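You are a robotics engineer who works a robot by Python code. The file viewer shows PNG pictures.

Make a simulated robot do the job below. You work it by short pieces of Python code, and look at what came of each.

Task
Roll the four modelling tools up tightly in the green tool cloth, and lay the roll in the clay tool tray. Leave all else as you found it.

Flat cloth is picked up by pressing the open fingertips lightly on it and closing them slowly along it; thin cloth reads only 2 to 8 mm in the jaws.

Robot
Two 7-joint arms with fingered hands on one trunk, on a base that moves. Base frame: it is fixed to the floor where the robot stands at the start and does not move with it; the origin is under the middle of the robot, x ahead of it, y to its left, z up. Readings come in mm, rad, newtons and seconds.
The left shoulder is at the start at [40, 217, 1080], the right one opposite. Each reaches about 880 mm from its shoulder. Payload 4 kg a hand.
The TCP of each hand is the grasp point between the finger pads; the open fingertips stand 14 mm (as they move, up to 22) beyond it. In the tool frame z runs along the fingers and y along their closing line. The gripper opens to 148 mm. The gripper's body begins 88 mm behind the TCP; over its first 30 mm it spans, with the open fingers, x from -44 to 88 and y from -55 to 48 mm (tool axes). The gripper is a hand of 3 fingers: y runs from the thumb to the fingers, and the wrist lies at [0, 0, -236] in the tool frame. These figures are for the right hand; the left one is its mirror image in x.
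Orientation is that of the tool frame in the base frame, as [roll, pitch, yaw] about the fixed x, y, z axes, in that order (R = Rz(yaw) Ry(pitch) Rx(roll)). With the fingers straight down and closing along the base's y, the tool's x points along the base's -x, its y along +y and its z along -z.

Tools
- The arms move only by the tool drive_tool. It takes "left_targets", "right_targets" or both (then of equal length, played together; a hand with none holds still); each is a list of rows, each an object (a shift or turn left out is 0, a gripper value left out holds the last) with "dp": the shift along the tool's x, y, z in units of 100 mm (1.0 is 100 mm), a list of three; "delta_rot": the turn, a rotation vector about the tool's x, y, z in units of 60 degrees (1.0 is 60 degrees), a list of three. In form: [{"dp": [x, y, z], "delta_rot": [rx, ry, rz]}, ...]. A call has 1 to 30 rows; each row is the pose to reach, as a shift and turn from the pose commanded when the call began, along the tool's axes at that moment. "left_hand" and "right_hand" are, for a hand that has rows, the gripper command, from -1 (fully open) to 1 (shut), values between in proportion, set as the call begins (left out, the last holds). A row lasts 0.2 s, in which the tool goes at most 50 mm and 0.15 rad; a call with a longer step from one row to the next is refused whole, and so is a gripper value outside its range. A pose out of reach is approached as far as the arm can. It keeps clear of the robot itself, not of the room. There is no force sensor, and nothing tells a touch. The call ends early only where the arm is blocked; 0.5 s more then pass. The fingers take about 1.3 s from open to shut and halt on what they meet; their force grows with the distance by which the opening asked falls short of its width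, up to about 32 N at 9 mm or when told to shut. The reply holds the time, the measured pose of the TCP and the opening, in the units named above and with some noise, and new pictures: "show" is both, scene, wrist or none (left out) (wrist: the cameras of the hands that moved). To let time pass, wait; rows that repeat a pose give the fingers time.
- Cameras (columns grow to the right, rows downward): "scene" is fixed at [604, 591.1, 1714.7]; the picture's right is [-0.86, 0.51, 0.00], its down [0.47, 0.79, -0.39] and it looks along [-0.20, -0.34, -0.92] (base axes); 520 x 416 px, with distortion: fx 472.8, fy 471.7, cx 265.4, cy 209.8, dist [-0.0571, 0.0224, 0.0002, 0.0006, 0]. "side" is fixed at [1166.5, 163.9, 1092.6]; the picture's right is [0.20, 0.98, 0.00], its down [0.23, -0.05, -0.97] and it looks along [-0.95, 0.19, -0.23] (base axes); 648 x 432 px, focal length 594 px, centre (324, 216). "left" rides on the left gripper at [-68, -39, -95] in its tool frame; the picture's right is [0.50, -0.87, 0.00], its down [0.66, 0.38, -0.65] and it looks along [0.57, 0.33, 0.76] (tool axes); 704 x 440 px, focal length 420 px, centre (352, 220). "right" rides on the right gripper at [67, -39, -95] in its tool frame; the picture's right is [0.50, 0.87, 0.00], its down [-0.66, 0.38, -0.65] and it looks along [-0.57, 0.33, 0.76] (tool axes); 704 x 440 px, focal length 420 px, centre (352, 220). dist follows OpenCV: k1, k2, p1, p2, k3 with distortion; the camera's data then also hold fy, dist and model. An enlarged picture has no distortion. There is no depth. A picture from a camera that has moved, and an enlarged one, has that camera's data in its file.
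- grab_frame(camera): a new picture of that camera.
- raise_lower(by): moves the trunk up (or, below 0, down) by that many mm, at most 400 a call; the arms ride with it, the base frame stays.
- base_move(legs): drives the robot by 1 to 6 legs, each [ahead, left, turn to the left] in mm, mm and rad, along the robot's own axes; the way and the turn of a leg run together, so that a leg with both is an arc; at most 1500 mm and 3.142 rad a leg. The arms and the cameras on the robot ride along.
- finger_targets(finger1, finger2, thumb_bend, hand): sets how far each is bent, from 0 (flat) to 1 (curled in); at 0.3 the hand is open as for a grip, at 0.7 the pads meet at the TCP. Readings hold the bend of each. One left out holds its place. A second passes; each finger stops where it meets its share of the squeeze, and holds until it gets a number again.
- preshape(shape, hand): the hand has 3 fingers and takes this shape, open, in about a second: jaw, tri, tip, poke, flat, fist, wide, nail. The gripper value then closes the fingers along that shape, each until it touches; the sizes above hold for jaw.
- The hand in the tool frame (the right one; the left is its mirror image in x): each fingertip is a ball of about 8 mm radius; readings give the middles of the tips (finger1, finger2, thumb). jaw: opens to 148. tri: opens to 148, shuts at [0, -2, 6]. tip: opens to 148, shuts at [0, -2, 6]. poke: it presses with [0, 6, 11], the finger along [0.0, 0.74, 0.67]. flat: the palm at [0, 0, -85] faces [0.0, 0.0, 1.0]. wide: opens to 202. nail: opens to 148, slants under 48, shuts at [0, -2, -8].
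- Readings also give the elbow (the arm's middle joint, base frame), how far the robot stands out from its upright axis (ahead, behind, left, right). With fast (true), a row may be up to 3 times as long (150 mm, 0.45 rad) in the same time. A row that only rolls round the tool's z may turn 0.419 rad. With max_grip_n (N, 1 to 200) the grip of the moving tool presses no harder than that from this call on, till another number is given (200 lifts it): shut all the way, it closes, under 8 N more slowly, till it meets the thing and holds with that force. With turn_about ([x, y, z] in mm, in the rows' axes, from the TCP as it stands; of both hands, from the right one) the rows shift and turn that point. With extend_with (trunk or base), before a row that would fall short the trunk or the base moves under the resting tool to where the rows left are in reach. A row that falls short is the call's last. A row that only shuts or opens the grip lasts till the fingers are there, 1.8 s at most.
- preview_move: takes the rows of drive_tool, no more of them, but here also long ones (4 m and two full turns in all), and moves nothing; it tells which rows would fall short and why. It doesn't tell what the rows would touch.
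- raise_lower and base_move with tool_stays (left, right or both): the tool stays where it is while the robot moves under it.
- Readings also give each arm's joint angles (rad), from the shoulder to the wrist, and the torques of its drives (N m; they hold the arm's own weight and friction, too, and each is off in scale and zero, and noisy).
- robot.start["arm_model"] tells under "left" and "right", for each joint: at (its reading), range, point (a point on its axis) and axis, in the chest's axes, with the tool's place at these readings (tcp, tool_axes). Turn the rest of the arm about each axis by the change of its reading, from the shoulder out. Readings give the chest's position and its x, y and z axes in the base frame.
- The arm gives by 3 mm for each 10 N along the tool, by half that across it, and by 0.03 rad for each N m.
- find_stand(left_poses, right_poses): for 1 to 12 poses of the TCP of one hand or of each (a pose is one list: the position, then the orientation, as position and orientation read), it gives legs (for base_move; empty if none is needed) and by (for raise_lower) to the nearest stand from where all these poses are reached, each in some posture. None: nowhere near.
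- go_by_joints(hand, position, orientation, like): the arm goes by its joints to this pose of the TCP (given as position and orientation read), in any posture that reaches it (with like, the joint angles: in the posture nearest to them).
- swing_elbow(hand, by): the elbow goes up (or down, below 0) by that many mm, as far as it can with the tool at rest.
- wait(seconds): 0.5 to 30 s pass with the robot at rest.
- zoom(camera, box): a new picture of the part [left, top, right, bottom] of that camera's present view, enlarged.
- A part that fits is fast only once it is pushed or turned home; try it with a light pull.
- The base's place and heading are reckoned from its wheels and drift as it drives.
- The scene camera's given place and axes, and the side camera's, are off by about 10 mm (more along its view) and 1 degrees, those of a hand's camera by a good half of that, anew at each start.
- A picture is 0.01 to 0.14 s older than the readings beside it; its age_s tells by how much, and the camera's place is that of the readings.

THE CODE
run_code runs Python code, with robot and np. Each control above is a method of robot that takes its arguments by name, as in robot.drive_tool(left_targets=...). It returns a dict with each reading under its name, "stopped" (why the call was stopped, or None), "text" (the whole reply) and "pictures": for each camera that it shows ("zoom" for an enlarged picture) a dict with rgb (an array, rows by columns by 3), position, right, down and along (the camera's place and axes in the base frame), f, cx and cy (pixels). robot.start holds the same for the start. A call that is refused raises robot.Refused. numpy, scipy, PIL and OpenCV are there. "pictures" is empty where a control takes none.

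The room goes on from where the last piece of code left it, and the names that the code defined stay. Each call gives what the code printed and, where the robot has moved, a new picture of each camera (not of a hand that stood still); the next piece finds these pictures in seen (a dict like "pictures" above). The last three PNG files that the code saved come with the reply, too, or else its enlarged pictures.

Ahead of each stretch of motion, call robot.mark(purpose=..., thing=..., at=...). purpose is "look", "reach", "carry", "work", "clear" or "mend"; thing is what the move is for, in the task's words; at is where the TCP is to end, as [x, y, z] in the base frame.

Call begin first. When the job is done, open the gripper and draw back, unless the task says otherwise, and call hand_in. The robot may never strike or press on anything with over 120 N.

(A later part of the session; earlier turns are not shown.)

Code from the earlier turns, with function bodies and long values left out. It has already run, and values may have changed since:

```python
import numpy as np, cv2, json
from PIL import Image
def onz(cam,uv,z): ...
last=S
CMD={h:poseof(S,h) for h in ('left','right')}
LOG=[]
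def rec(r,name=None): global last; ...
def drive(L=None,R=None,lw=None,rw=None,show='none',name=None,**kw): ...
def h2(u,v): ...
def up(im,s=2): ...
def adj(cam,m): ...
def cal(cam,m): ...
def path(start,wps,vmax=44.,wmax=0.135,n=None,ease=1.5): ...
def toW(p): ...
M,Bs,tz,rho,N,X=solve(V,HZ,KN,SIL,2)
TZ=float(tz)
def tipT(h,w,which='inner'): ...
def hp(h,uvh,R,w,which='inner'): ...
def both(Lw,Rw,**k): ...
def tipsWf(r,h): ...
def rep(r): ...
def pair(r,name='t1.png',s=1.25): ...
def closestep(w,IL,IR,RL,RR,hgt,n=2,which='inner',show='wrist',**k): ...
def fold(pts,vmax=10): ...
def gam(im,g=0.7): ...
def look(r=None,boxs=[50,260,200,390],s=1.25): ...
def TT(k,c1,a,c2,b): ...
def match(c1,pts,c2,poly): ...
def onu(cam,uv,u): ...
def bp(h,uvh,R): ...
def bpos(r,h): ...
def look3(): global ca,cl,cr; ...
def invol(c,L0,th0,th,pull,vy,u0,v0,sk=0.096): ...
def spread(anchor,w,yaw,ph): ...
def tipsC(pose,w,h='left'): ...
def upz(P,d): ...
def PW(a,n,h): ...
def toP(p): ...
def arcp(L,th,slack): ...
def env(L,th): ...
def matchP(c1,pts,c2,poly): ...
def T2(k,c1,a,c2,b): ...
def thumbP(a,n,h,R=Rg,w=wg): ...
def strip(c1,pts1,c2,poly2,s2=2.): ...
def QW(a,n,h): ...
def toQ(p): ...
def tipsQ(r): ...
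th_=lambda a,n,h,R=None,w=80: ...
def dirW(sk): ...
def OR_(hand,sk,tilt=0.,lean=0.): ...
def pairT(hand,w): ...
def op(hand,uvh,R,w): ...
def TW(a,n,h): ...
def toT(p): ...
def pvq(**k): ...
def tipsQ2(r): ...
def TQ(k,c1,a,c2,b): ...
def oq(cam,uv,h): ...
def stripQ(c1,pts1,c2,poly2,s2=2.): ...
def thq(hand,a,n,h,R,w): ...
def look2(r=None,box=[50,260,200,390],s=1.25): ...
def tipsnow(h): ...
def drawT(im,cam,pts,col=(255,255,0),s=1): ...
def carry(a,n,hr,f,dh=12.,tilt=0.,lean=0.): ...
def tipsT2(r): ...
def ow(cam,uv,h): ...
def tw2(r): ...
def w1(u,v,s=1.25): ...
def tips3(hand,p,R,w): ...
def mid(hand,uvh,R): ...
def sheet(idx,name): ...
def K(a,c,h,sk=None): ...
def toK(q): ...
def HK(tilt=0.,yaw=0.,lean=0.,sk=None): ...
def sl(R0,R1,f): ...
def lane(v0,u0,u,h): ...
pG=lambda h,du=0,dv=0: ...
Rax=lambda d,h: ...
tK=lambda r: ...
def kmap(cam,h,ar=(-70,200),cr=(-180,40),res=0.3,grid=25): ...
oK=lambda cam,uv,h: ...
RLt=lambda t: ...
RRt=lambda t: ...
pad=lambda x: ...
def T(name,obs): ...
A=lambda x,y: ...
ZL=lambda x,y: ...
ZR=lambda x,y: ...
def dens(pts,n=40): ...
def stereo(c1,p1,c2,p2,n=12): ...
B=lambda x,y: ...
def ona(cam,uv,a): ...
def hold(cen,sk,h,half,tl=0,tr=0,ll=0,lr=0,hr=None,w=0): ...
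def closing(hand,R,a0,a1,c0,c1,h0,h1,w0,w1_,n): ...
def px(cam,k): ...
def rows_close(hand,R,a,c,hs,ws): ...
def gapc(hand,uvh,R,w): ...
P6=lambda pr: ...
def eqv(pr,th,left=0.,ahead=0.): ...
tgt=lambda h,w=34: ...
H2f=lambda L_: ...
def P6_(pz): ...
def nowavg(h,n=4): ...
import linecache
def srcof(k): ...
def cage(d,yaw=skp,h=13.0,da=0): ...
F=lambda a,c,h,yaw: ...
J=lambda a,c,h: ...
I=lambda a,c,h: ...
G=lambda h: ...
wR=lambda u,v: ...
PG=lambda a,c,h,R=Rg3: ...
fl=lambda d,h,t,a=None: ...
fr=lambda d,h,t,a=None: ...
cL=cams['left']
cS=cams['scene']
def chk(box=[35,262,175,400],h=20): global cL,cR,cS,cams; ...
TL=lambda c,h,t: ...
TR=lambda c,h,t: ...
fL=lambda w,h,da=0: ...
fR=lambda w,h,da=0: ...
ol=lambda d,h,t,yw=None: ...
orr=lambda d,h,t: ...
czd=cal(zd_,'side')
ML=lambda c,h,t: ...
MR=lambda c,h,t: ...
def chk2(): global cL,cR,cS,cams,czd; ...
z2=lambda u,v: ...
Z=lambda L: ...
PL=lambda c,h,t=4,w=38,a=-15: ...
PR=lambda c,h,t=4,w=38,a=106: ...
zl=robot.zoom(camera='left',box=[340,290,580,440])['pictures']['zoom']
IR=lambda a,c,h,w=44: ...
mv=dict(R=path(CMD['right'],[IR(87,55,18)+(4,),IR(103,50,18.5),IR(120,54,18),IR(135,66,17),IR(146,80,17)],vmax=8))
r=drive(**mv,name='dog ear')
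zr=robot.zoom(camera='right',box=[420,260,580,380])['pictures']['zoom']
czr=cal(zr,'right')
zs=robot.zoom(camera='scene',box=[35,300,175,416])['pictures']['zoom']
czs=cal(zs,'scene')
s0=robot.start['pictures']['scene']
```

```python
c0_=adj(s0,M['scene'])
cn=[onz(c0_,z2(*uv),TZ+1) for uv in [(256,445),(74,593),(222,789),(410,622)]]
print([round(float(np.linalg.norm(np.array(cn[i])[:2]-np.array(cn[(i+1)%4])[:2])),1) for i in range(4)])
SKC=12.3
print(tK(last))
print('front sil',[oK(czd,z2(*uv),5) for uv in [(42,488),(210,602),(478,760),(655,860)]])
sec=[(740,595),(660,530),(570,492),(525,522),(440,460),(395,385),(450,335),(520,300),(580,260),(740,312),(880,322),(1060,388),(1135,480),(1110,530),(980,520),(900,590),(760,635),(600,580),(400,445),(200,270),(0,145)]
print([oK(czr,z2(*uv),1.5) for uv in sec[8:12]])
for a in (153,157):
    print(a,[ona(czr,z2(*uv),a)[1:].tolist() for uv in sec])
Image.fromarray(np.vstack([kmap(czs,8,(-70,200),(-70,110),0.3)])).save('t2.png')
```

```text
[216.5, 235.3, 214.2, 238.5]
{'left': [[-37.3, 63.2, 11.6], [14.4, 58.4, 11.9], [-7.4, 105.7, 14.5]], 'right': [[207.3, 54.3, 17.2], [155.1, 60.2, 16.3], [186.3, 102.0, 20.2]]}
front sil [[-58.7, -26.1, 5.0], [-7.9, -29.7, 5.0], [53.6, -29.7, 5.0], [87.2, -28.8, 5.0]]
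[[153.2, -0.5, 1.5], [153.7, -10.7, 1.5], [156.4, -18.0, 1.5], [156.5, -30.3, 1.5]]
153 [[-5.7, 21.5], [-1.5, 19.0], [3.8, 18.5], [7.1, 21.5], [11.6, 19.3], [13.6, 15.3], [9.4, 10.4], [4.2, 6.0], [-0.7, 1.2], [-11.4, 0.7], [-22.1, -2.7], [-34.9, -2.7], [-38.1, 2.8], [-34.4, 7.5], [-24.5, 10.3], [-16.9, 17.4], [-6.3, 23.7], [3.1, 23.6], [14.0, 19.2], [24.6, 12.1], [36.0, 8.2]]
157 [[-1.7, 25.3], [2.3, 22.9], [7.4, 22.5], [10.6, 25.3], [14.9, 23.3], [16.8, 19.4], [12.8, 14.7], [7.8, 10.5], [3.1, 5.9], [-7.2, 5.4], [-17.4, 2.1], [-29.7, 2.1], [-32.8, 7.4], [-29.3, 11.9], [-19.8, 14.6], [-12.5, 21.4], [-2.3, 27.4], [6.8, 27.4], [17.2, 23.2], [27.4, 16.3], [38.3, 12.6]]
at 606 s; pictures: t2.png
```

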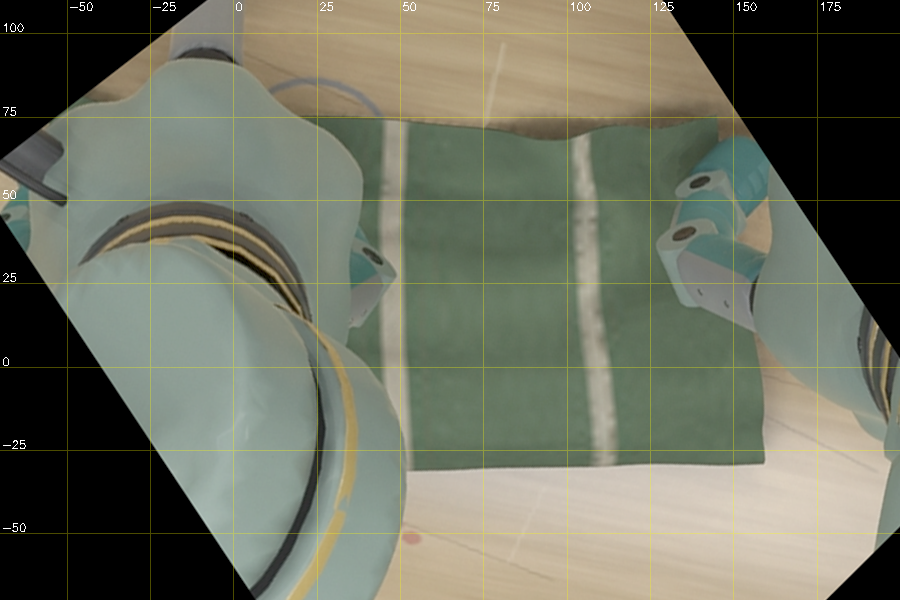

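```python
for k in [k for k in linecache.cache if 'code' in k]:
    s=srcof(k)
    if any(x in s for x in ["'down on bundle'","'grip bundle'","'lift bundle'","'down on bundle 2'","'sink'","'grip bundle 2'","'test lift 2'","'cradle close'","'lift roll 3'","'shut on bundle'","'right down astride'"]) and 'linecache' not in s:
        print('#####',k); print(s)
for i in [83,84,85,86,87,88,89]:
    rr_=LOG[i][1]; print(LOG[i][0],[np.round(t,1).tolist() for t in tipsWf(rr_,'left')],rr_['left_bend'])
for i in [171,172,173,174]:
    rr_=LOG[i][1]; print(LOG[i][0],[np.round(t,1).tolist() for t in tipsWf(rr_,'right')],rr_['right_bend'])
```

```text
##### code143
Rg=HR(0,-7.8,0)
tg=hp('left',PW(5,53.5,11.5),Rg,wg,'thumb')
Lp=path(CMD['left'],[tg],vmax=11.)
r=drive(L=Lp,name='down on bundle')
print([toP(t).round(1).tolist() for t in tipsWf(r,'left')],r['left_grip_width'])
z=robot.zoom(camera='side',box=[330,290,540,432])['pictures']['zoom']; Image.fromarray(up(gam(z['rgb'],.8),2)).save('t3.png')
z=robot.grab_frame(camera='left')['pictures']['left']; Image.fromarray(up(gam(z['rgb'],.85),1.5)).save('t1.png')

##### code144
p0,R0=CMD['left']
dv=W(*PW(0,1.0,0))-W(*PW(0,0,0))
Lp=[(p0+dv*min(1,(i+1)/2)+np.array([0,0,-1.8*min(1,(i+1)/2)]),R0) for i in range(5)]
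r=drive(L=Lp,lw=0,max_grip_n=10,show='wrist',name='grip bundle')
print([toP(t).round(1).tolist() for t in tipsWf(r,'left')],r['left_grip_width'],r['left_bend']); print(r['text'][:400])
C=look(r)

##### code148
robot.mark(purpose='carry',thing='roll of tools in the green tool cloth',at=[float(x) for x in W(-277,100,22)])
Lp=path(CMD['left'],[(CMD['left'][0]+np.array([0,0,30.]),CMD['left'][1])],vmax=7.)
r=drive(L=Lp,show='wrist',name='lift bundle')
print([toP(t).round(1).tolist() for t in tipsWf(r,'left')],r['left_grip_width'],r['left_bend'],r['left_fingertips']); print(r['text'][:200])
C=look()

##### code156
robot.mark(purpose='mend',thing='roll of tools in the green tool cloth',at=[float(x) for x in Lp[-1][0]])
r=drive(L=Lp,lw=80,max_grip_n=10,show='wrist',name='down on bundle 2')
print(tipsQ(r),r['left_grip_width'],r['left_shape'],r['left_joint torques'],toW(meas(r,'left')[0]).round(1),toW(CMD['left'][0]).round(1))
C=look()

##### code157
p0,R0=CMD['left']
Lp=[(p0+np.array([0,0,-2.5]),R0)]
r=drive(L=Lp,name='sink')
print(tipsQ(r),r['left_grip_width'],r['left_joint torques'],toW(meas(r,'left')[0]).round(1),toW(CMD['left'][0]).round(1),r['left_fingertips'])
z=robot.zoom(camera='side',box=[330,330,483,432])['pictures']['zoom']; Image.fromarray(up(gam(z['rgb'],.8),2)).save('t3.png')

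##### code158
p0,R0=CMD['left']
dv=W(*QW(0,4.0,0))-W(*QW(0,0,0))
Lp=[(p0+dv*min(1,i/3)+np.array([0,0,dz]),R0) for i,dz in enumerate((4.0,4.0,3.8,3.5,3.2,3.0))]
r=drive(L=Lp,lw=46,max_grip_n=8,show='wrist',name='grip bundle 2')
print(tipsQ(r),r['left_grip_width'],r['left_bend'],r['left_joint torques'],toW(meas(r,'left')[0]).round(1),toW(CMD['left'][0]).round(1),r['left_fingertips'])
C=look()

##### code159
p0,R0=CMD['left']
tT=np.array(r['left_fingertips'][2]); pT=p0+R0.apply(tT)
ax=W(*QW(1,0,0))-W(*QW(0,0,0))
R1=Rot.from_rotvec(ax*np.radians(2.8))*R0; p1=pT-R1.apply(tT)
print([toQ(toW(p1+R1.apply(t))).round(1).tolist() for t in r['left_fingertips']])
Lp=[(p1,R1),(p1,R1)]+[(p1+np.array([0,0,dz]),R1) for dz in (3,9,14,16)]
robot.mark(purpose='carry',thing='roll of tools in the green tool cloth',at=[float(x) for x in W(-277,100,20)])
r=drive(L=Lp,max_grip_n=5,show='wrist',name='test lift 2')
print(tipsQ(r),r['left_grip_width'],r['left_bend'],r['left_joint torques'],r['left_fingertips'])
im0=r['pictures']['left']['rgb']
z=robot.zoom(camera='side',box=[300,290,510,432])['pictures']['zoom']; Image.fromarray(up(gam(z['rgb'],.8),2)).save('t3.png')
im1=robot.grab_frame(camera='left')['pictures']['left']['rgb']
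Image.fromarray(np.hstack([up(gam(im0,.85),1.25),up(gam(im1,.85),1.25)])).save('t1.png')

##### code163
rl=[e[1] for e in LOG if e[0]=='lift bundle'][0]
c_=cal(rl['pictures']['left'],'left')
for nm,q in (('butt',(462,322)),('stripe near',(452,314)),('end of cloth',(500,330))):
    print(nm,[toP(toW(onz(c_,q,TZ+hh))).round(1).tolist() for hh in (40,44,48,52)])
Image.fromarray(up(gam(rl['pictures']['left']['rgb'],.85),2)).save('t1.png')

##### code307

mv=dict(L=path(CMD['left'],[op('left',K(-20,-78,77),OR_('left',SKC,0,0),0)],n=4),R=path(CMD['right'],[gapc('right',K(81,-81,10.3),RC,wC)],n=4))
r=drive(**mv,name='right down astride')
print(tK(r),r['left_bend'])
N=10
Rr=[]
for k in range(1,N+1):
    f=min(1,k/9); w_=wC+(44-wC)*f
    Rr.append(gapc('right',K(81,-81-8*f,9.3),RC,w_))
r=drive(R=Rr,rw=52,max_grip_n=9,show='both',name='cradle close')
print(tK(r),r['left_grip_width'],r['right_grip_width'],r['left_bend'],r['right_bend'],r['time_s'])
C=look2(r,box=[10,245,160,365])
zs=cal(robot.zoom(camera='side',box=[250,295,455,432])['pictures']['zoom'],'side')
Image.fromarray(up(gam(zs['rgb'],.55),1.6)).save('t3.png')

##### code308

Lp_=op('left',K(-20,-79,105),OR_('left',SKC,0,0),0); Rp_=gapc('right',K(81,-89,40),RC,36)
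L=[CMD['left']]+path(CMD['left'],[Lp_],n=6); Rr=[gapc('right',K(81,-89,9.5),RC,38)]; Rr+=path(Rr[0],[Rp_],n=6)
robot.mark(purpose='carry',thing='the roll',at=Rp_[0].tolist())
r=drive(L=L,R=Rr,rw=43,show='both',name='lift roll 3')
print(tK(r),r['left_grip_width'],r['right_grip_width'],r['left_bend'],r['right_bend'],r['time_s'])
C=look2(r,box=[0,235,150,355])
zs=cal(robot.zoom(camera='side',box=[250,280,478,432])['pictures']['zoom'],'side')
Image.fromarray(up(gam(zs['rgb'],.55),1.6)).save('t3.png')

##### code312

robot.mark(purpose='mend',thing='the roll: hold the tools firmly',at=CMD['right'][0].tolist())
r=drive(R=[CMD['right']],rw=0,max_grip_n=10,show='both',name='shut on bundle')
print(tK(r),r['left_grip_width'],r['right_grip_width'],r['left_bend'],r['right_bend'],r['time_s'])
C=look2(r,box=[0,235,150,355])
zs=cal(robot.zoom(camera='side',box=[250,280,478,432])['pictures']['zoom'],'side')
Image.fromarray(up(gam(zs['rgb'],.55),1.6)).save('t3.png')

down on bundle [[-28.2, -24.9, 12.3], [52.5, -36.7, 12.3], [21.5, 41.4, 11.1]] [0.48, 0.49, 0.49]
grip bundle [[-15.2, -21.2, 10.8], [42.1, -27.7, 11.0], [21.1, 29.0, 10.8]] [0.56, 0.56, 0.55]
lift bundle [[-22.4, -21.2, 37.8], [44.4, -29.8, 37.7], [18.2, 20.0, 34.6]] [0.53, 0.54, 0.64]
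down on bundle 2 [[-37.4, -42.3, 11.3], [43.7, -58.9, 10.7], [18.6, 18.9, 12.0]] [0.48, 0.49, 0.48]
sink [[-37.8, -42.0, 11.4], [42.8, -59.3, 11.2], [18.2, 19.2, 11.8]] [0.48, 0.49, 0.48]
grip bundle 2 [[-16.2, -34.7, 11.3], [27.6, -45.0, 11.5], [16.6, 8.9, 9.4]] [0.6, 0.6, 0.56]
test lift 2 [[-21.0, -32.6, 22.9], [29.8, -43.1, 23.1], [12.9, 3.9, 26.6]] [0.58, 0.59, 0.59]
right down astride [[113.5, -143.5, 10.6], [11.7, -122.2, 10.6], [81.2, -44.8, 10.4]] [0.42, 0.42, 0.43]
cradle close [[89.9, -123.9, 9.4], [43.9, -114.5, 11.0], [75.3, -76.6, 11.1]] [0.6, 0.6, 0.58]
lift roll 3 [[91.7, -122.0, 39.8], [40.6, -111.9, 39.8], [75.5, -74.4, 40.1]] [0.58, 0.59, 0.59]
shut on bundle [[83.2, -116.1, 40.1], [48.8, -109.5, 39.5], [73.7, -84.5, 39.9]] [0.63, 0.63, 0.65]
at 606 s; pictures: none, as the robot has not moved
```

```python
def pic(i,c): return LOG[i][1]['pictures'][c]['rgb']
Image.fromarray(np.vstack([np.hstack([gam(pic(84,'left'),.7),gam(pic(85,'left'),.7)]),np.hstack([gam(pic(88,'left'),.7),gam(pic(89,'left'),.7)])])).save('t1.png')
Image.fromarray(np.vstack([np.hstack([gam(pic(172,'right'),.7),gam(pic(173,'right'),.7)]),np.hstack([gam(pic(174,'right'),.7),gam(pic(174,'left'),.7)])])).save('t2.png')
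```

```text
Traceback (most recent call last):
  File "code398", line 3, in <module>
    Image.fromarray(np.vstack([np.hstack([gam(pic(172,'right'),.7),gam(pic(173,'right'),.7)]),np.hstack([gam(pic(174,'right'),.7),gam(pic(174,'left'),.7)])])).save('t2.png')
                                                                                                                                      ~~~^^^^^^^^^^^^
  File "code398", line 1, in pic
    def pic(i,c): return LOG[i][1]['pictures'][c]['rgb']
                         ~~~~~~~~~~~~~~~~~~~~~^^^
KeyError: 'left'
at 606 s; pictures: t1.png
```

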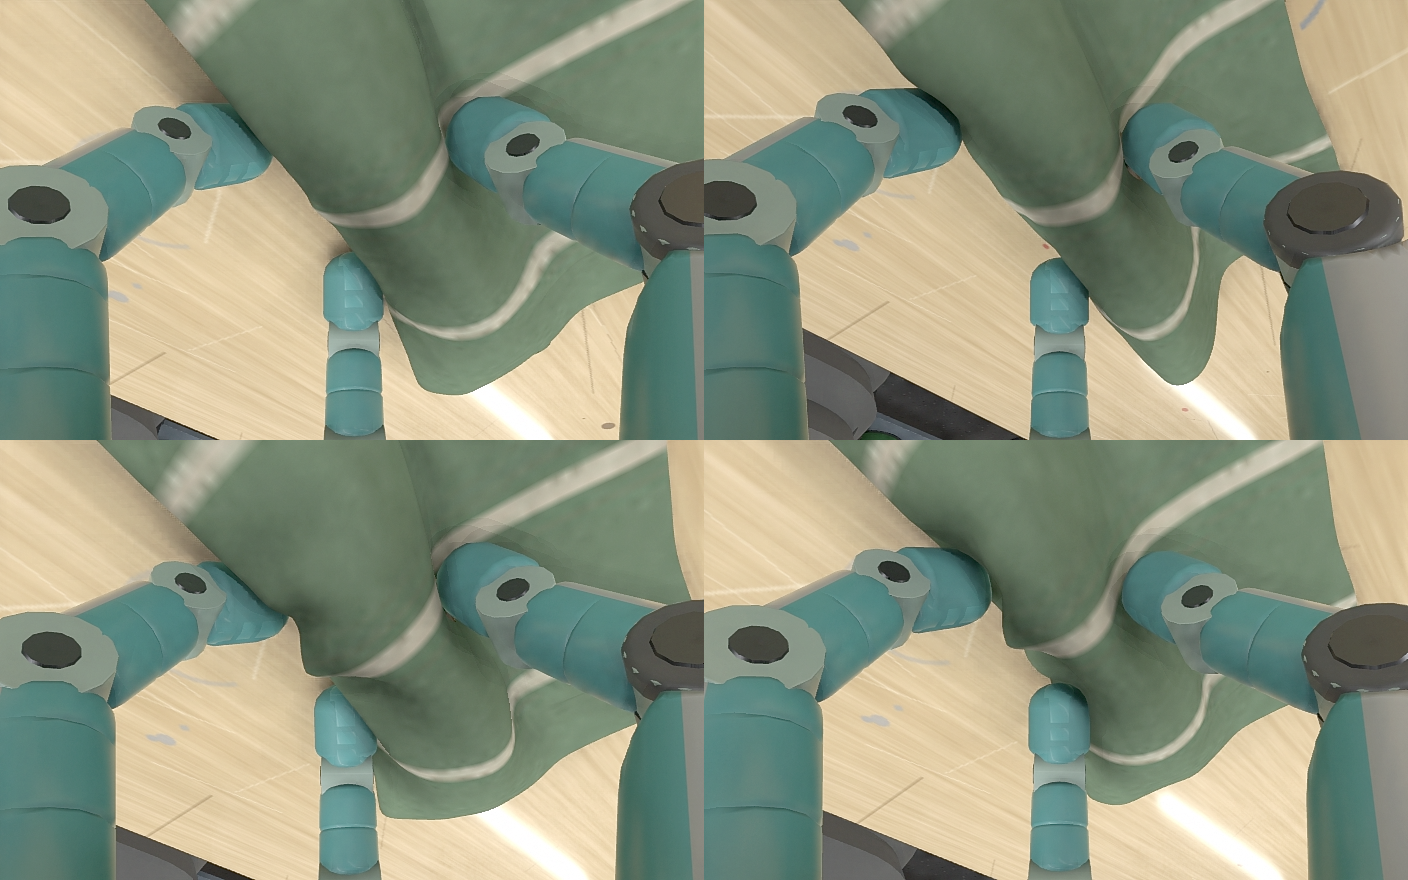

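```python
for i,e in enumerate(LOG):
    rr_=e[1]
    for h in ('left','right'):
        if isinstance(rr_,dict) and rr_.get(h+'_shape')=='nail':
            print(i,e[0],h,rr_[h+'_grip_width'],rr_[h+'_bend'],rr_[h+'_fingertips'],list(rr_['pictures']), round(float(toW(np.array(rr_[h+'_position']))[2]),1))
```

```text
at 606 s; pictures: none, as the robot has not moved
```

```python
Rg=HK(0,0,0)
tgL=gapc('left',K(54,-8,62),Rg,64); tgR=mid('right',K(275,-32,34),HK(4,0,0))
pL0=CMD['left'][0]; pR0=CMD['right'][0]
mv=both([(pL0+np.array([0,0,22.]),CMD['left'][1],12),(pL0*.6+tgL[0]*.4+np.array([0,0,28.]),CMD['left'][1]),tgL],[(pR0+np.array([0,0,14.])+12*dirW(SKC),CMD['right'][1],12),(pR0*.4+tgR[0]*.6+np.array([0,0,12.])+10*dirW(SKC),CMD['right'][1]),tgR],vmax=24)
print(len(mv['L'])); pvq(**mv)
robot.mark(purpose='reach',thing='the roll',at=tgL[0].tolist())
r=drive(**mv,name='over roll 3')
r=rec(robot.preshape(shape='nail',hand='left'),'nail')
print(tK(r),r['left_grip_width'],r['left_bend'],r['left_fingertips'],r['time_s'])
chk2()
```

```text
9
{'left': [[-15.2, -55.4, 62.8], [122.8, -56.6, 61.4], [55.3, 65.5, 61.8]], 'right': [[299.1, -45.7, 31.1], [246.6, -45.8, 30.3], [272.8, -0.7, 34.3]]} 138.9 [0.31, 0.31, 0.32] [[-69.5, 40.3, 5.7], [68.5, 40.3, 6.3], [0.0, -81.2, 6.1]] 609.6
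at 610 s; pictures: scene, right, left, side, t1.png, t2.png, t3.png
```

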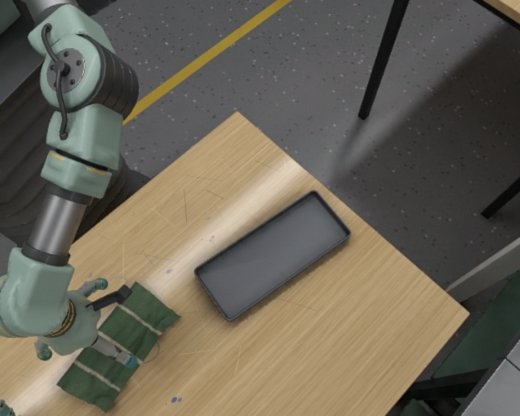

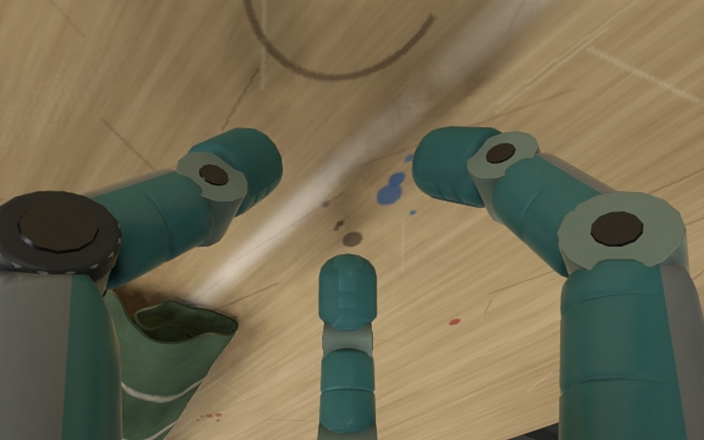

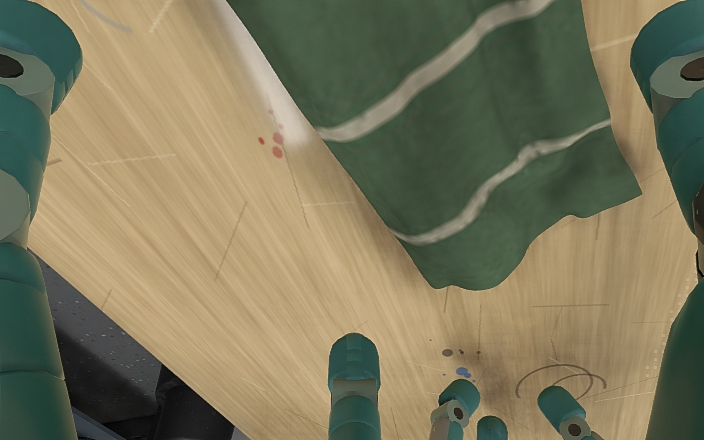

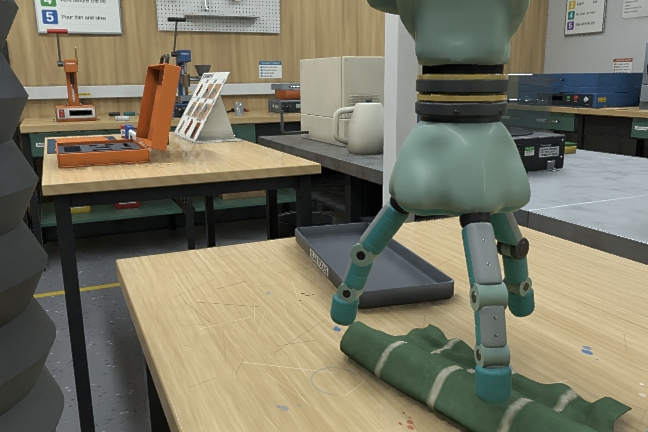

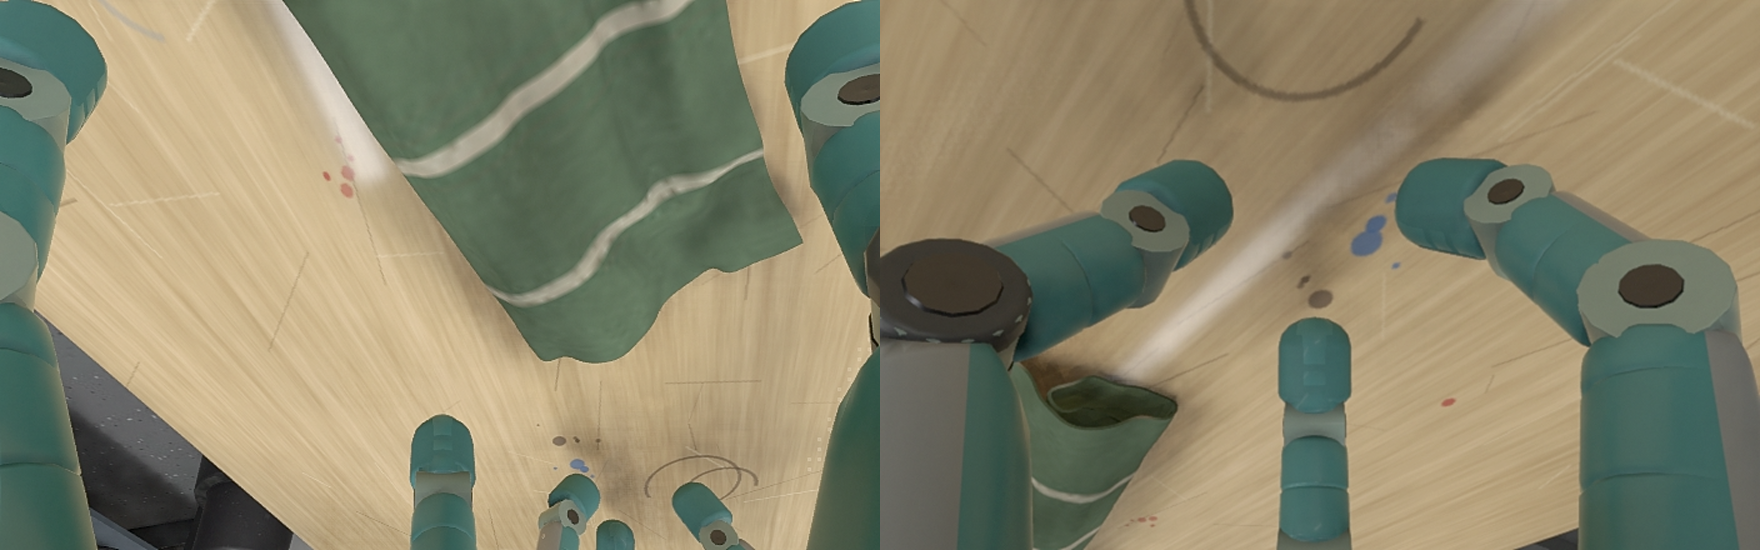

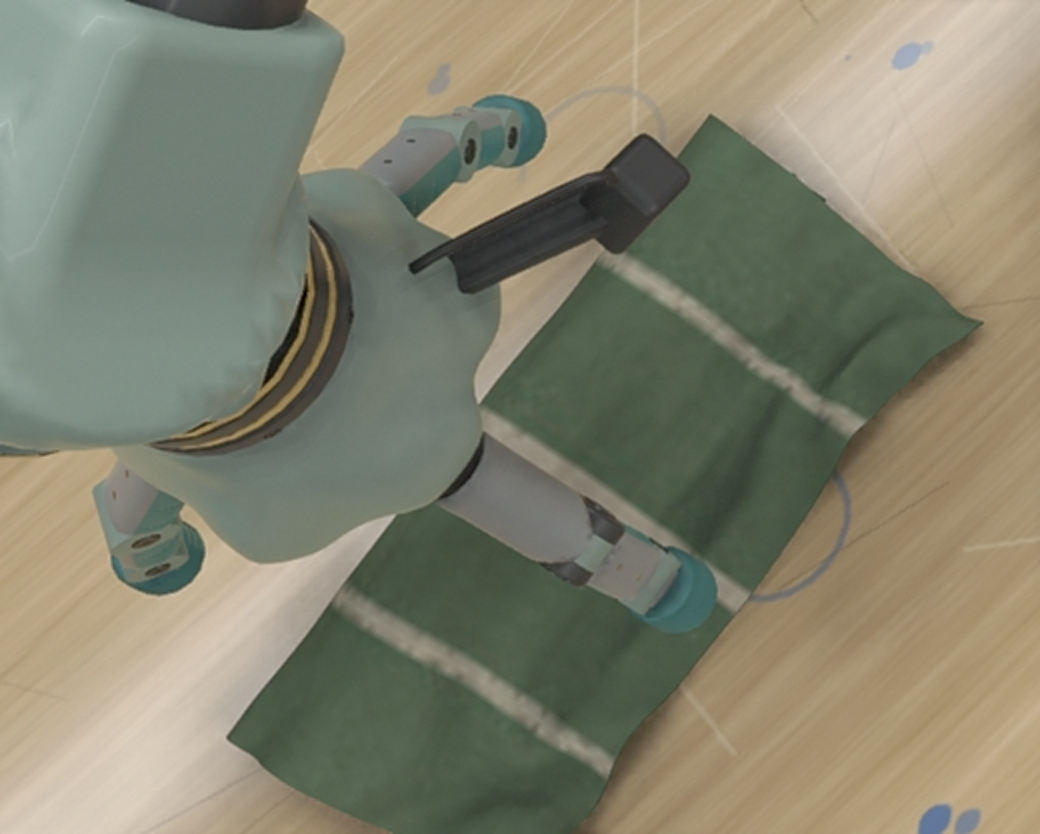

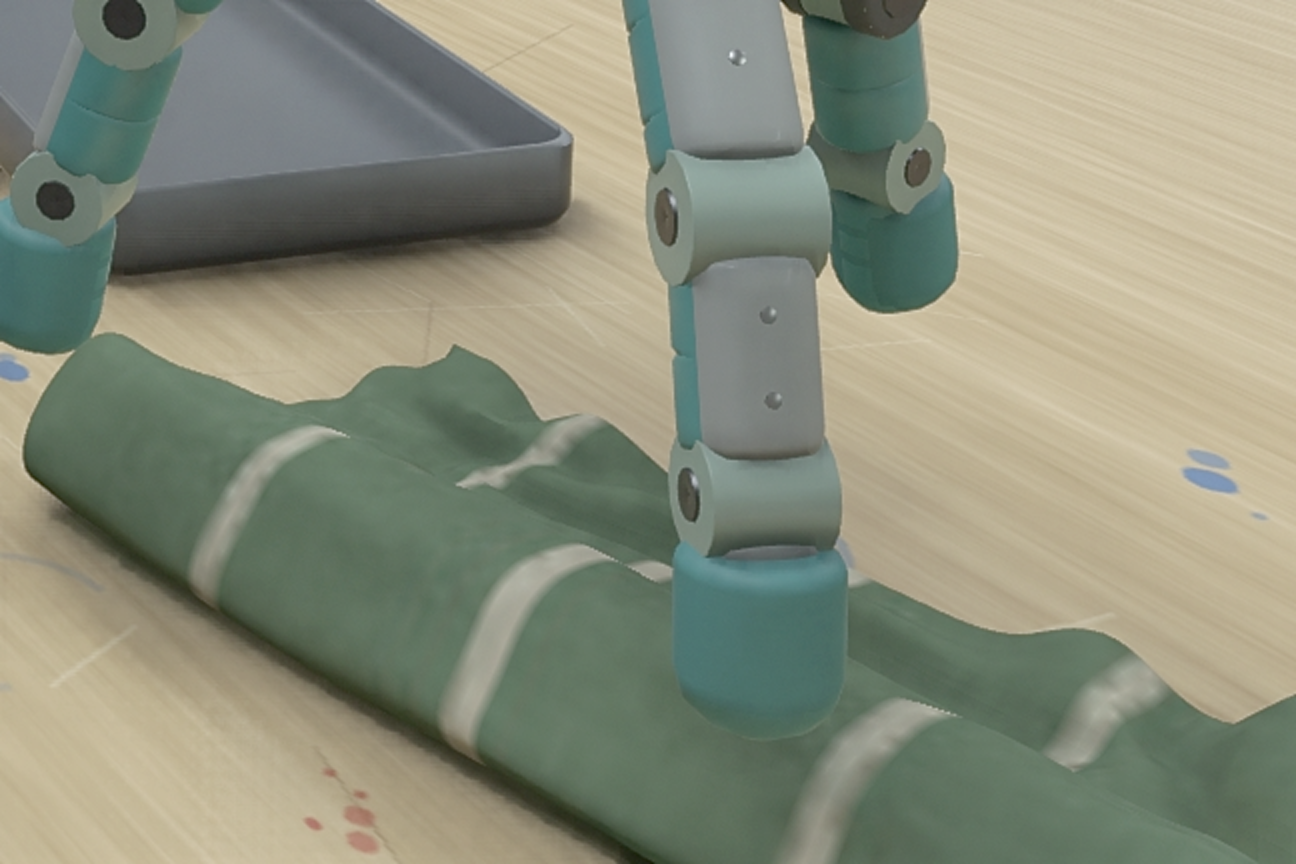

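```python
print('mid stripe'); stereo(czd,Z([(462,752),(458,720),(475,665),(505,605),(540,565),(580,552),(615,560)]),cL,[w1(*p) for p in [(397,165),(420,168),(460,150),(500,122),(540,92),(580,60),(610,32),(650,12),(690,3)]],n=8)
print('right stripe'); stereo(cL,[w1(*p) for p in [(495,292),(515,300),(550,292),(580,268),(605,238),(635,212),(660,192),(700,178),(760,155)]],cS,[h2(*p) for p in [(338,595),(400,635),(460,672),(520,712),(570,745),(610,768)]],n=12)
Image.fromarray(kmap(cS,10,(-80,180),(-60,100),0.3)).save('t2.png')
robot.mark(purpose='reach',thing='the roll',at=gapc('left',K(54,-8,10),Rg,62)[0].tolist())
r=drive(L=path(CMD['left'],[gapc('left',K(54,-8,46),Rg,62)],n=5),lw=62,max_grip_n=200,name='nail 62')
print(tK(r),r['left_grip_width'],r['left_bend'],r['left_fingertips'],r['time_s'])
zd_=robot.zoom(camera='side',box=[370,280,598,432])['pictures']['zoom']; czd=cal(zd_,'side')
Image.fromarray(up(gam(zd_['rgb'],.65),2)).save('t3.png')
```

```text
mid stripe
   [ 52.5 -32.3   6.8] 0.1
   [ 50.3 -30.4  11.9] 0.0
   [ 49.5 -27.1  17. ] 0.0
   [ 49.2 -23.1  21.8] 0.1
   [ 48.5 -18.2  25.9] 0.0
   [ 47.8 -11.6  28.7] 0.1
   [47.5 -2.5 28.2] 0.0
   [47.9  6.7 24.4] 0.0
right stripe
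   [111.  -27.1  14. ] 0.4
   [109.  -17.1  24.9] 0.0
   [107.9  -7.   28.4] 0.0
   [107.6   1.6  24.8] 0.0
   [107.4   9.6  19.4] 0.0
   [107.3  17.8  13.3] 0.1
   [107.3  26.3   8.8] 0.1
   [107.2  35.    4.8] 0.1
   [106.6  43.5   5.4] 0.1
   [105.9  51.7   7.1] 0.1
   [105.   59.2   9.1] 0.1
   [103.9  66.4  10.9] 0.0
{'left': [[20.5, -37.1, 50.0], [89.2, -37.3, 50.0], [55.3, 28.3, 45.9]], 'right': [[299.2, -45.8, 31.1], [246.7, -45.9, 30.3], [272.9, -0.8, 34.3]]} 70.6 [0.53, 0.54, 0.49] [[-34.6, 20.0, 1.8], [34.1, 19.6, 1.4], [-0.3, -45.7, 5.6]] 611.3
at 611 s; pictures: scene, left, side, t2.png, t3.png
```

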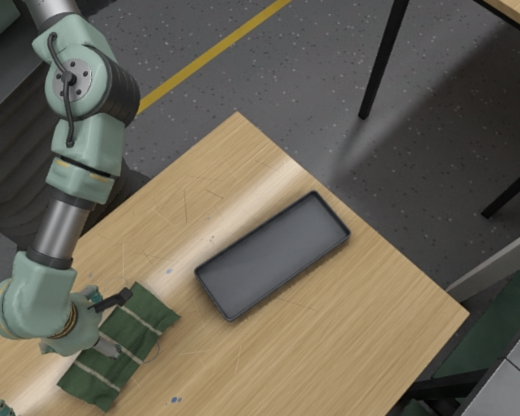

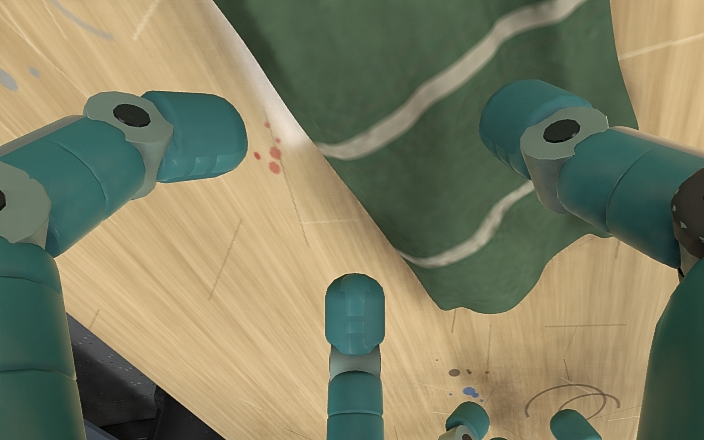

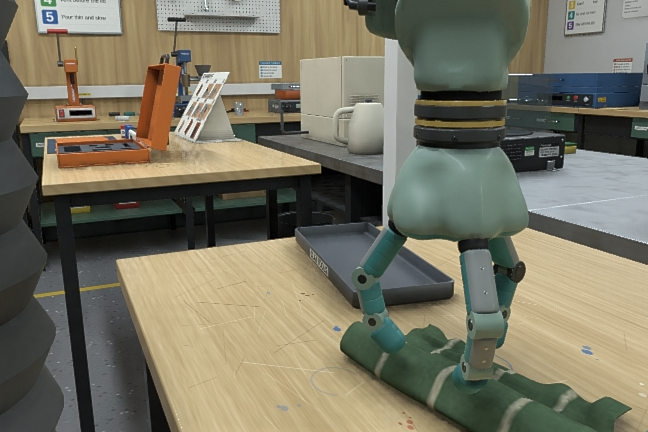

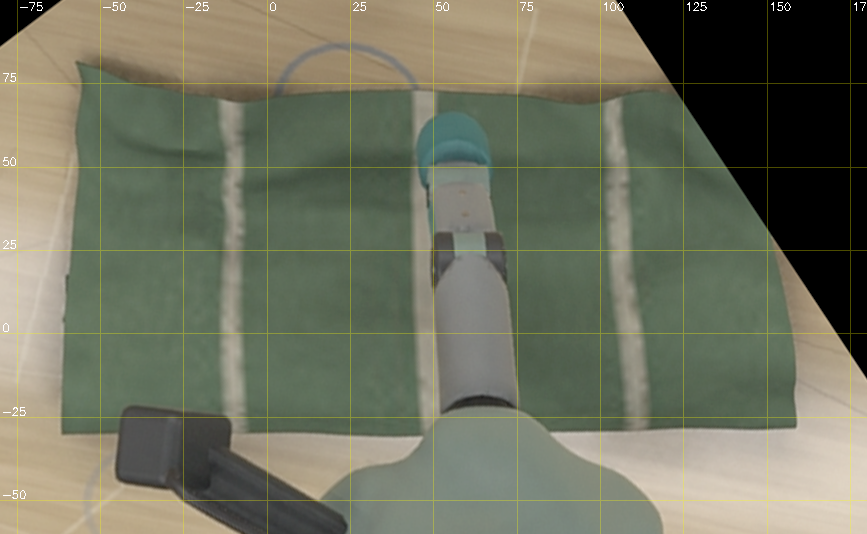

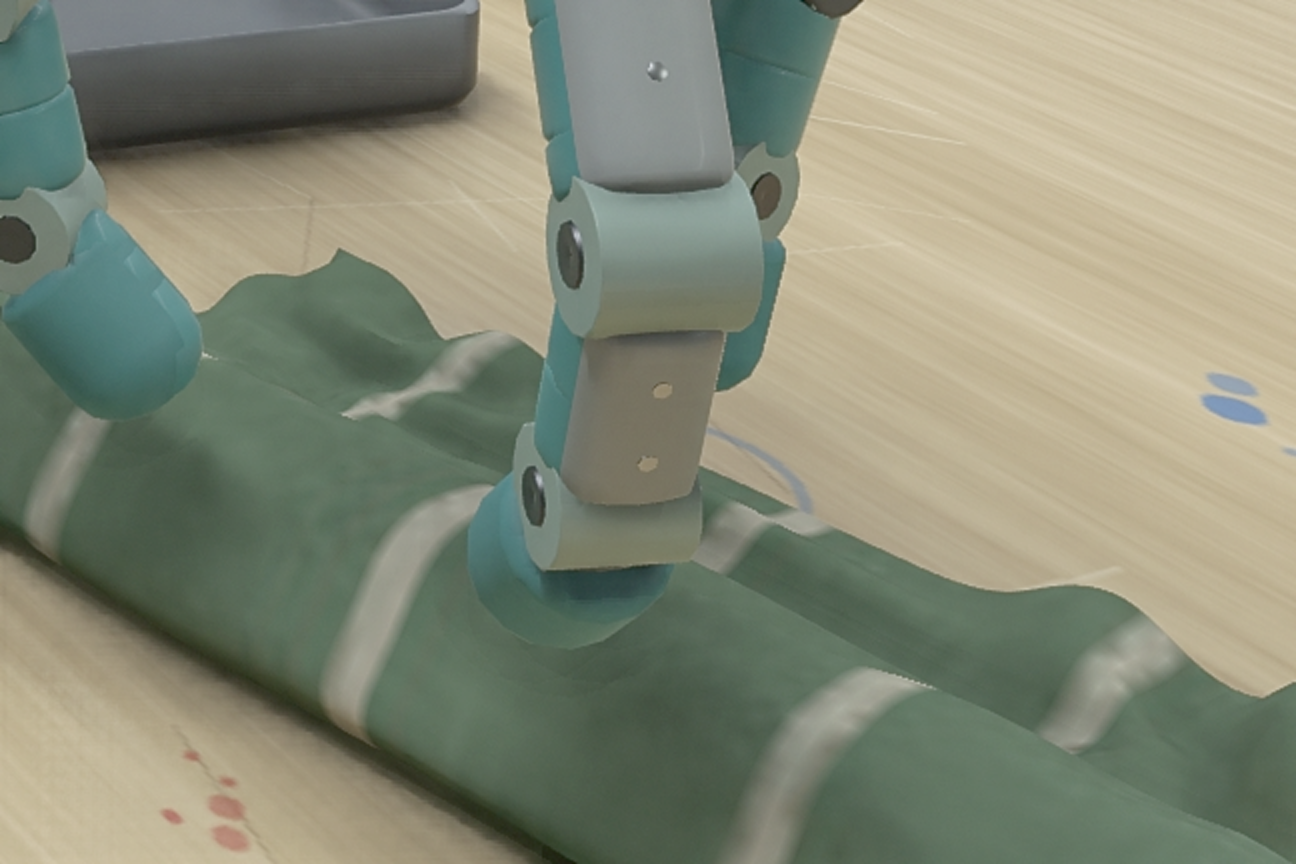

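```python
g=robot.zoom(camera='side',box=[350,270,470,390])
print(g['text'][:1200])
print({k:v for k,v in g.items() if k not in('pictures','text')})
Image.fromarray(up(gam(g['pictures']['zoom']['rgb'],.65),2)).save('t3.png')
g2=robot.zoom(camera='left',box=[0,40,704,440])
Image.fromarray(up(gam(g2['pictures']['zoom']['rgb'],.65),2)).save('t1.png')
print(robot.start['text'][:3000] if 'text' in robot.start else robot.start.keys())
```

```text
3.60 times; it has an f, cx and cy of its own
{'stopped': None, '3.60 times; it has an f, cx and cy of its own': ''}
time_s: 0.0
left_position: [412.7, 499.8, 999.5]
left_orientation: [-3.141, 0.0, 3.141]
left_grip_width: 148.0
left_shape: jaw
left_bend: [0.3, 0.3, 0.3]
left_fingertips: [[-71.1, 40.9, 6.0], [70.2, 42.2, 5.8], [-0.4, -81.5, 5.8]]
left_joint angles: [1.838, 1.295, -1.389, 1.632, -2.581, 2.662, -2.32]
left_joint torques: [10.42, -4.68, 5.38, -0.1, -0.06, 0.07, -0.05]
left_elbow: [161.1, 561.6, 1121.4]
right_position: [448.5, 69.3, 1075.9]
right_orientation: [-3.142, 0.0, 3.141]
right_grip_width: 147.7
right_shape: jaw
right_bend: [0.3, 0.3, 0.3]
right_fingertips: [[71.4, 40.7, 6.0], [-70.9, 41.6, 5.0], [-0.7, -82.5, 6.0]]
right_joint angles: [2.105, 0.023, -1.583, 1.335, 2.794, -2.08, 0.476]
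right_joint torques: [17.06, 2.55, 5.32, -2.49, 0.09, 0.02, 0.03]
right_elbow: [353.5, -191.7, 1265.6]
trunk travel left (down, up): [-250.0, 256.0]
robot x, y, heading: [-2.8, 2.9, -0.003]
stands out: [530.0, 276.0, 626.0, 276.0]
chest position: [4.6, 2.2, 1079.5]
chest axes: [[1.0, 0.0, -0.004], [0.0, 1.0, -0.0024], [0.004, 0.0024, 1.0]]
at 611 s; pictures: t3.png, t1.png
```

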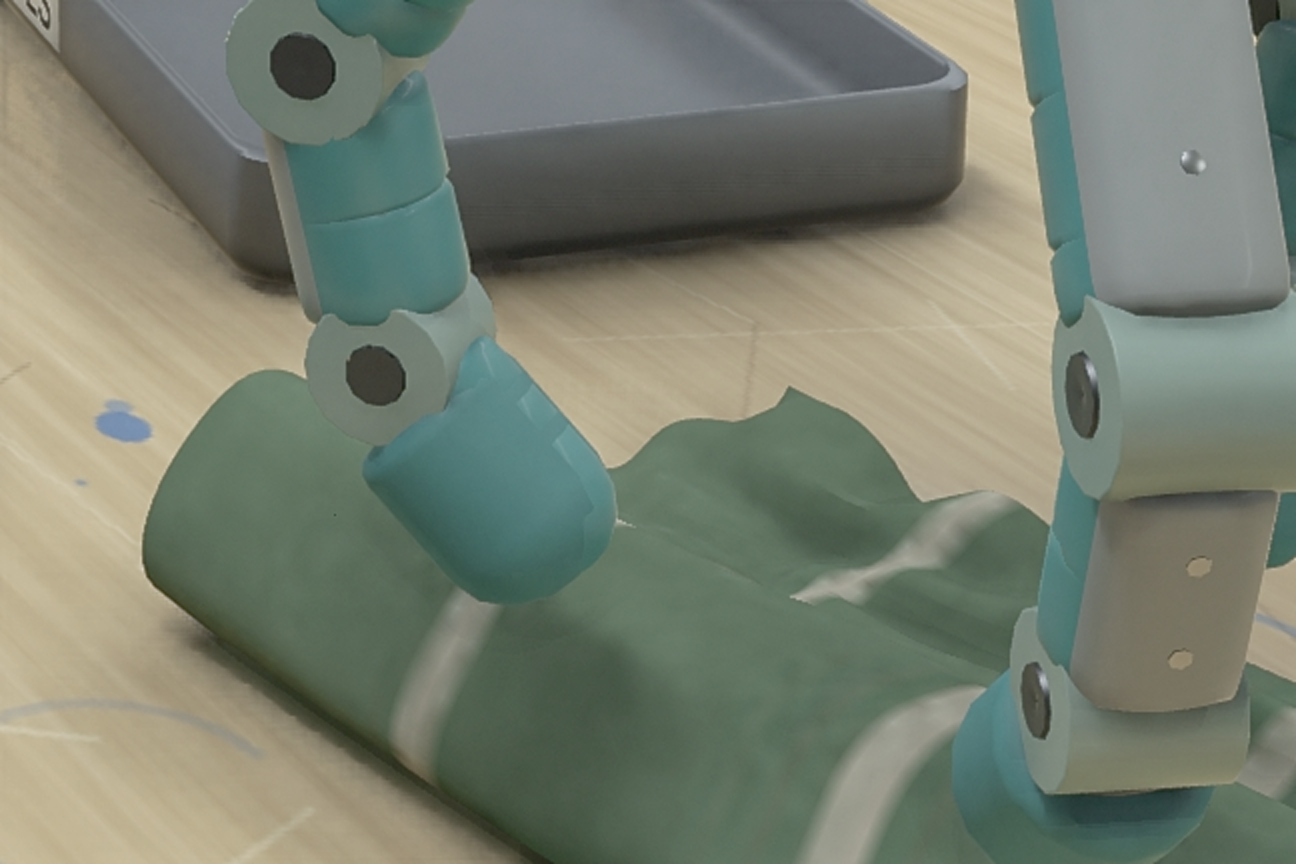

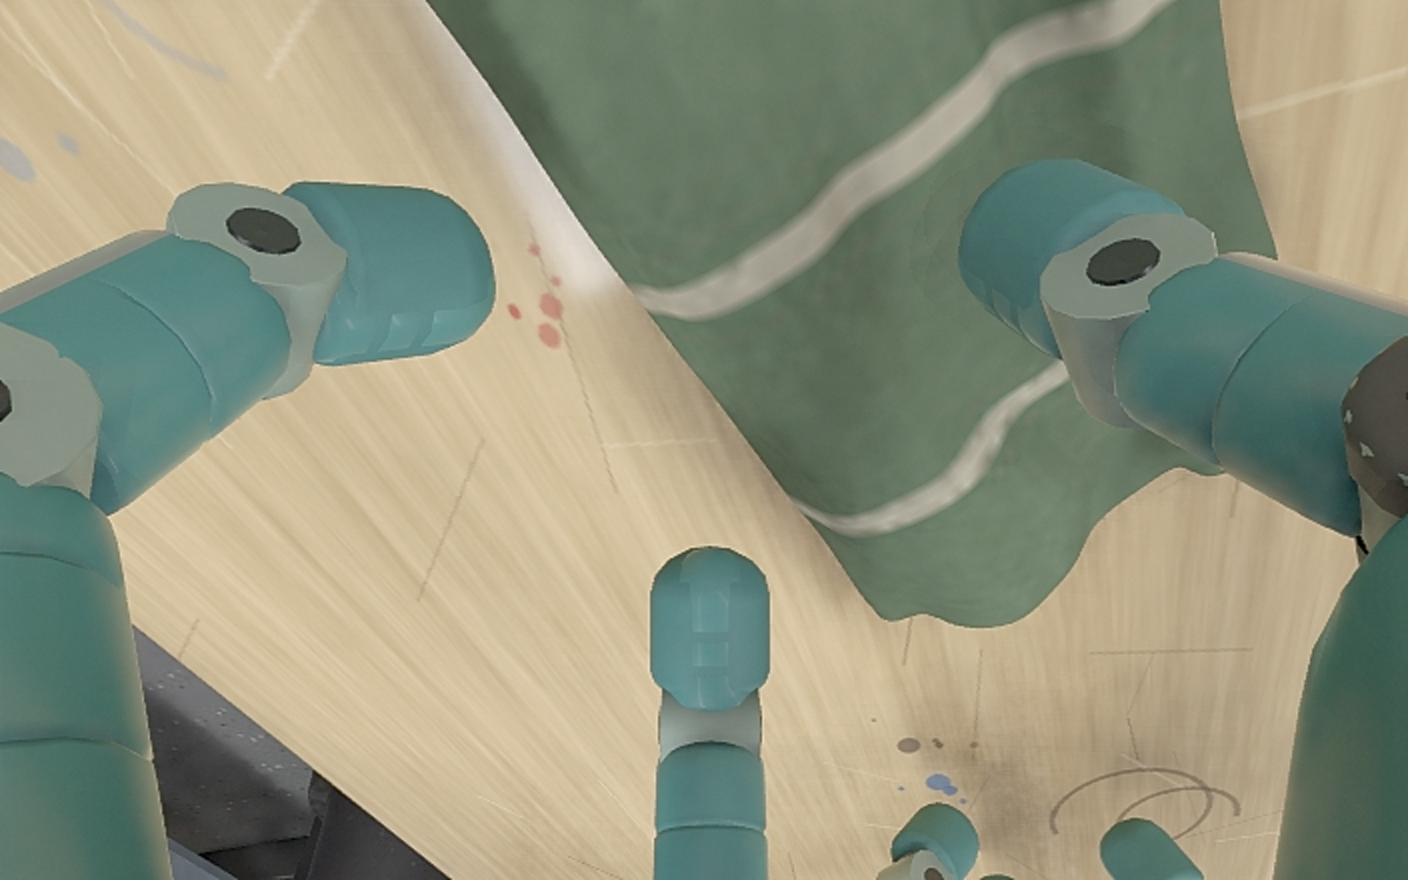

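```python
r=drive(L=path(CMD['left'],[gapc('left',K(54,-8,38),Rg,62)],n=4),lw=48,max_grip_n=200,name='nail 48')
print(tK(r),r['left_grip_width'],r['left_bend'],r['left_fingertips'],r['time_s'])
g=robot.zoom(camera='side',box=[365,270,545,390])
Image.fromarray(up(gam(g['pictures']['zoom']['rgb'],.65),2)).save('t3.png')
g2=robot.zoom(camera='left',box=[0,40,704,440])
Image.fromarray(up(gam(g2['pictures']['zoom']['rgb'],.65),2)).save('t1.png')
```

```text
{'left': [[28.4, -35.5, 52.4], [82.5, -36.7, 53.2], [54.9, 11.6, 52.7]], 'right': [[299.2, -45.8, 31.2], [246.7, -45.9, 30.4], [272.9, -0.8, 34.4]]} 48.0 [0.61, 0.61, 0.5] [[-26.5, 15.4, -7.9], [27.6, 16.2, -9.1], [-0.4, -31.9, -8.5]] 612.7
at 613 s; pictures: scene, left, side, t3.png, t1.png
```

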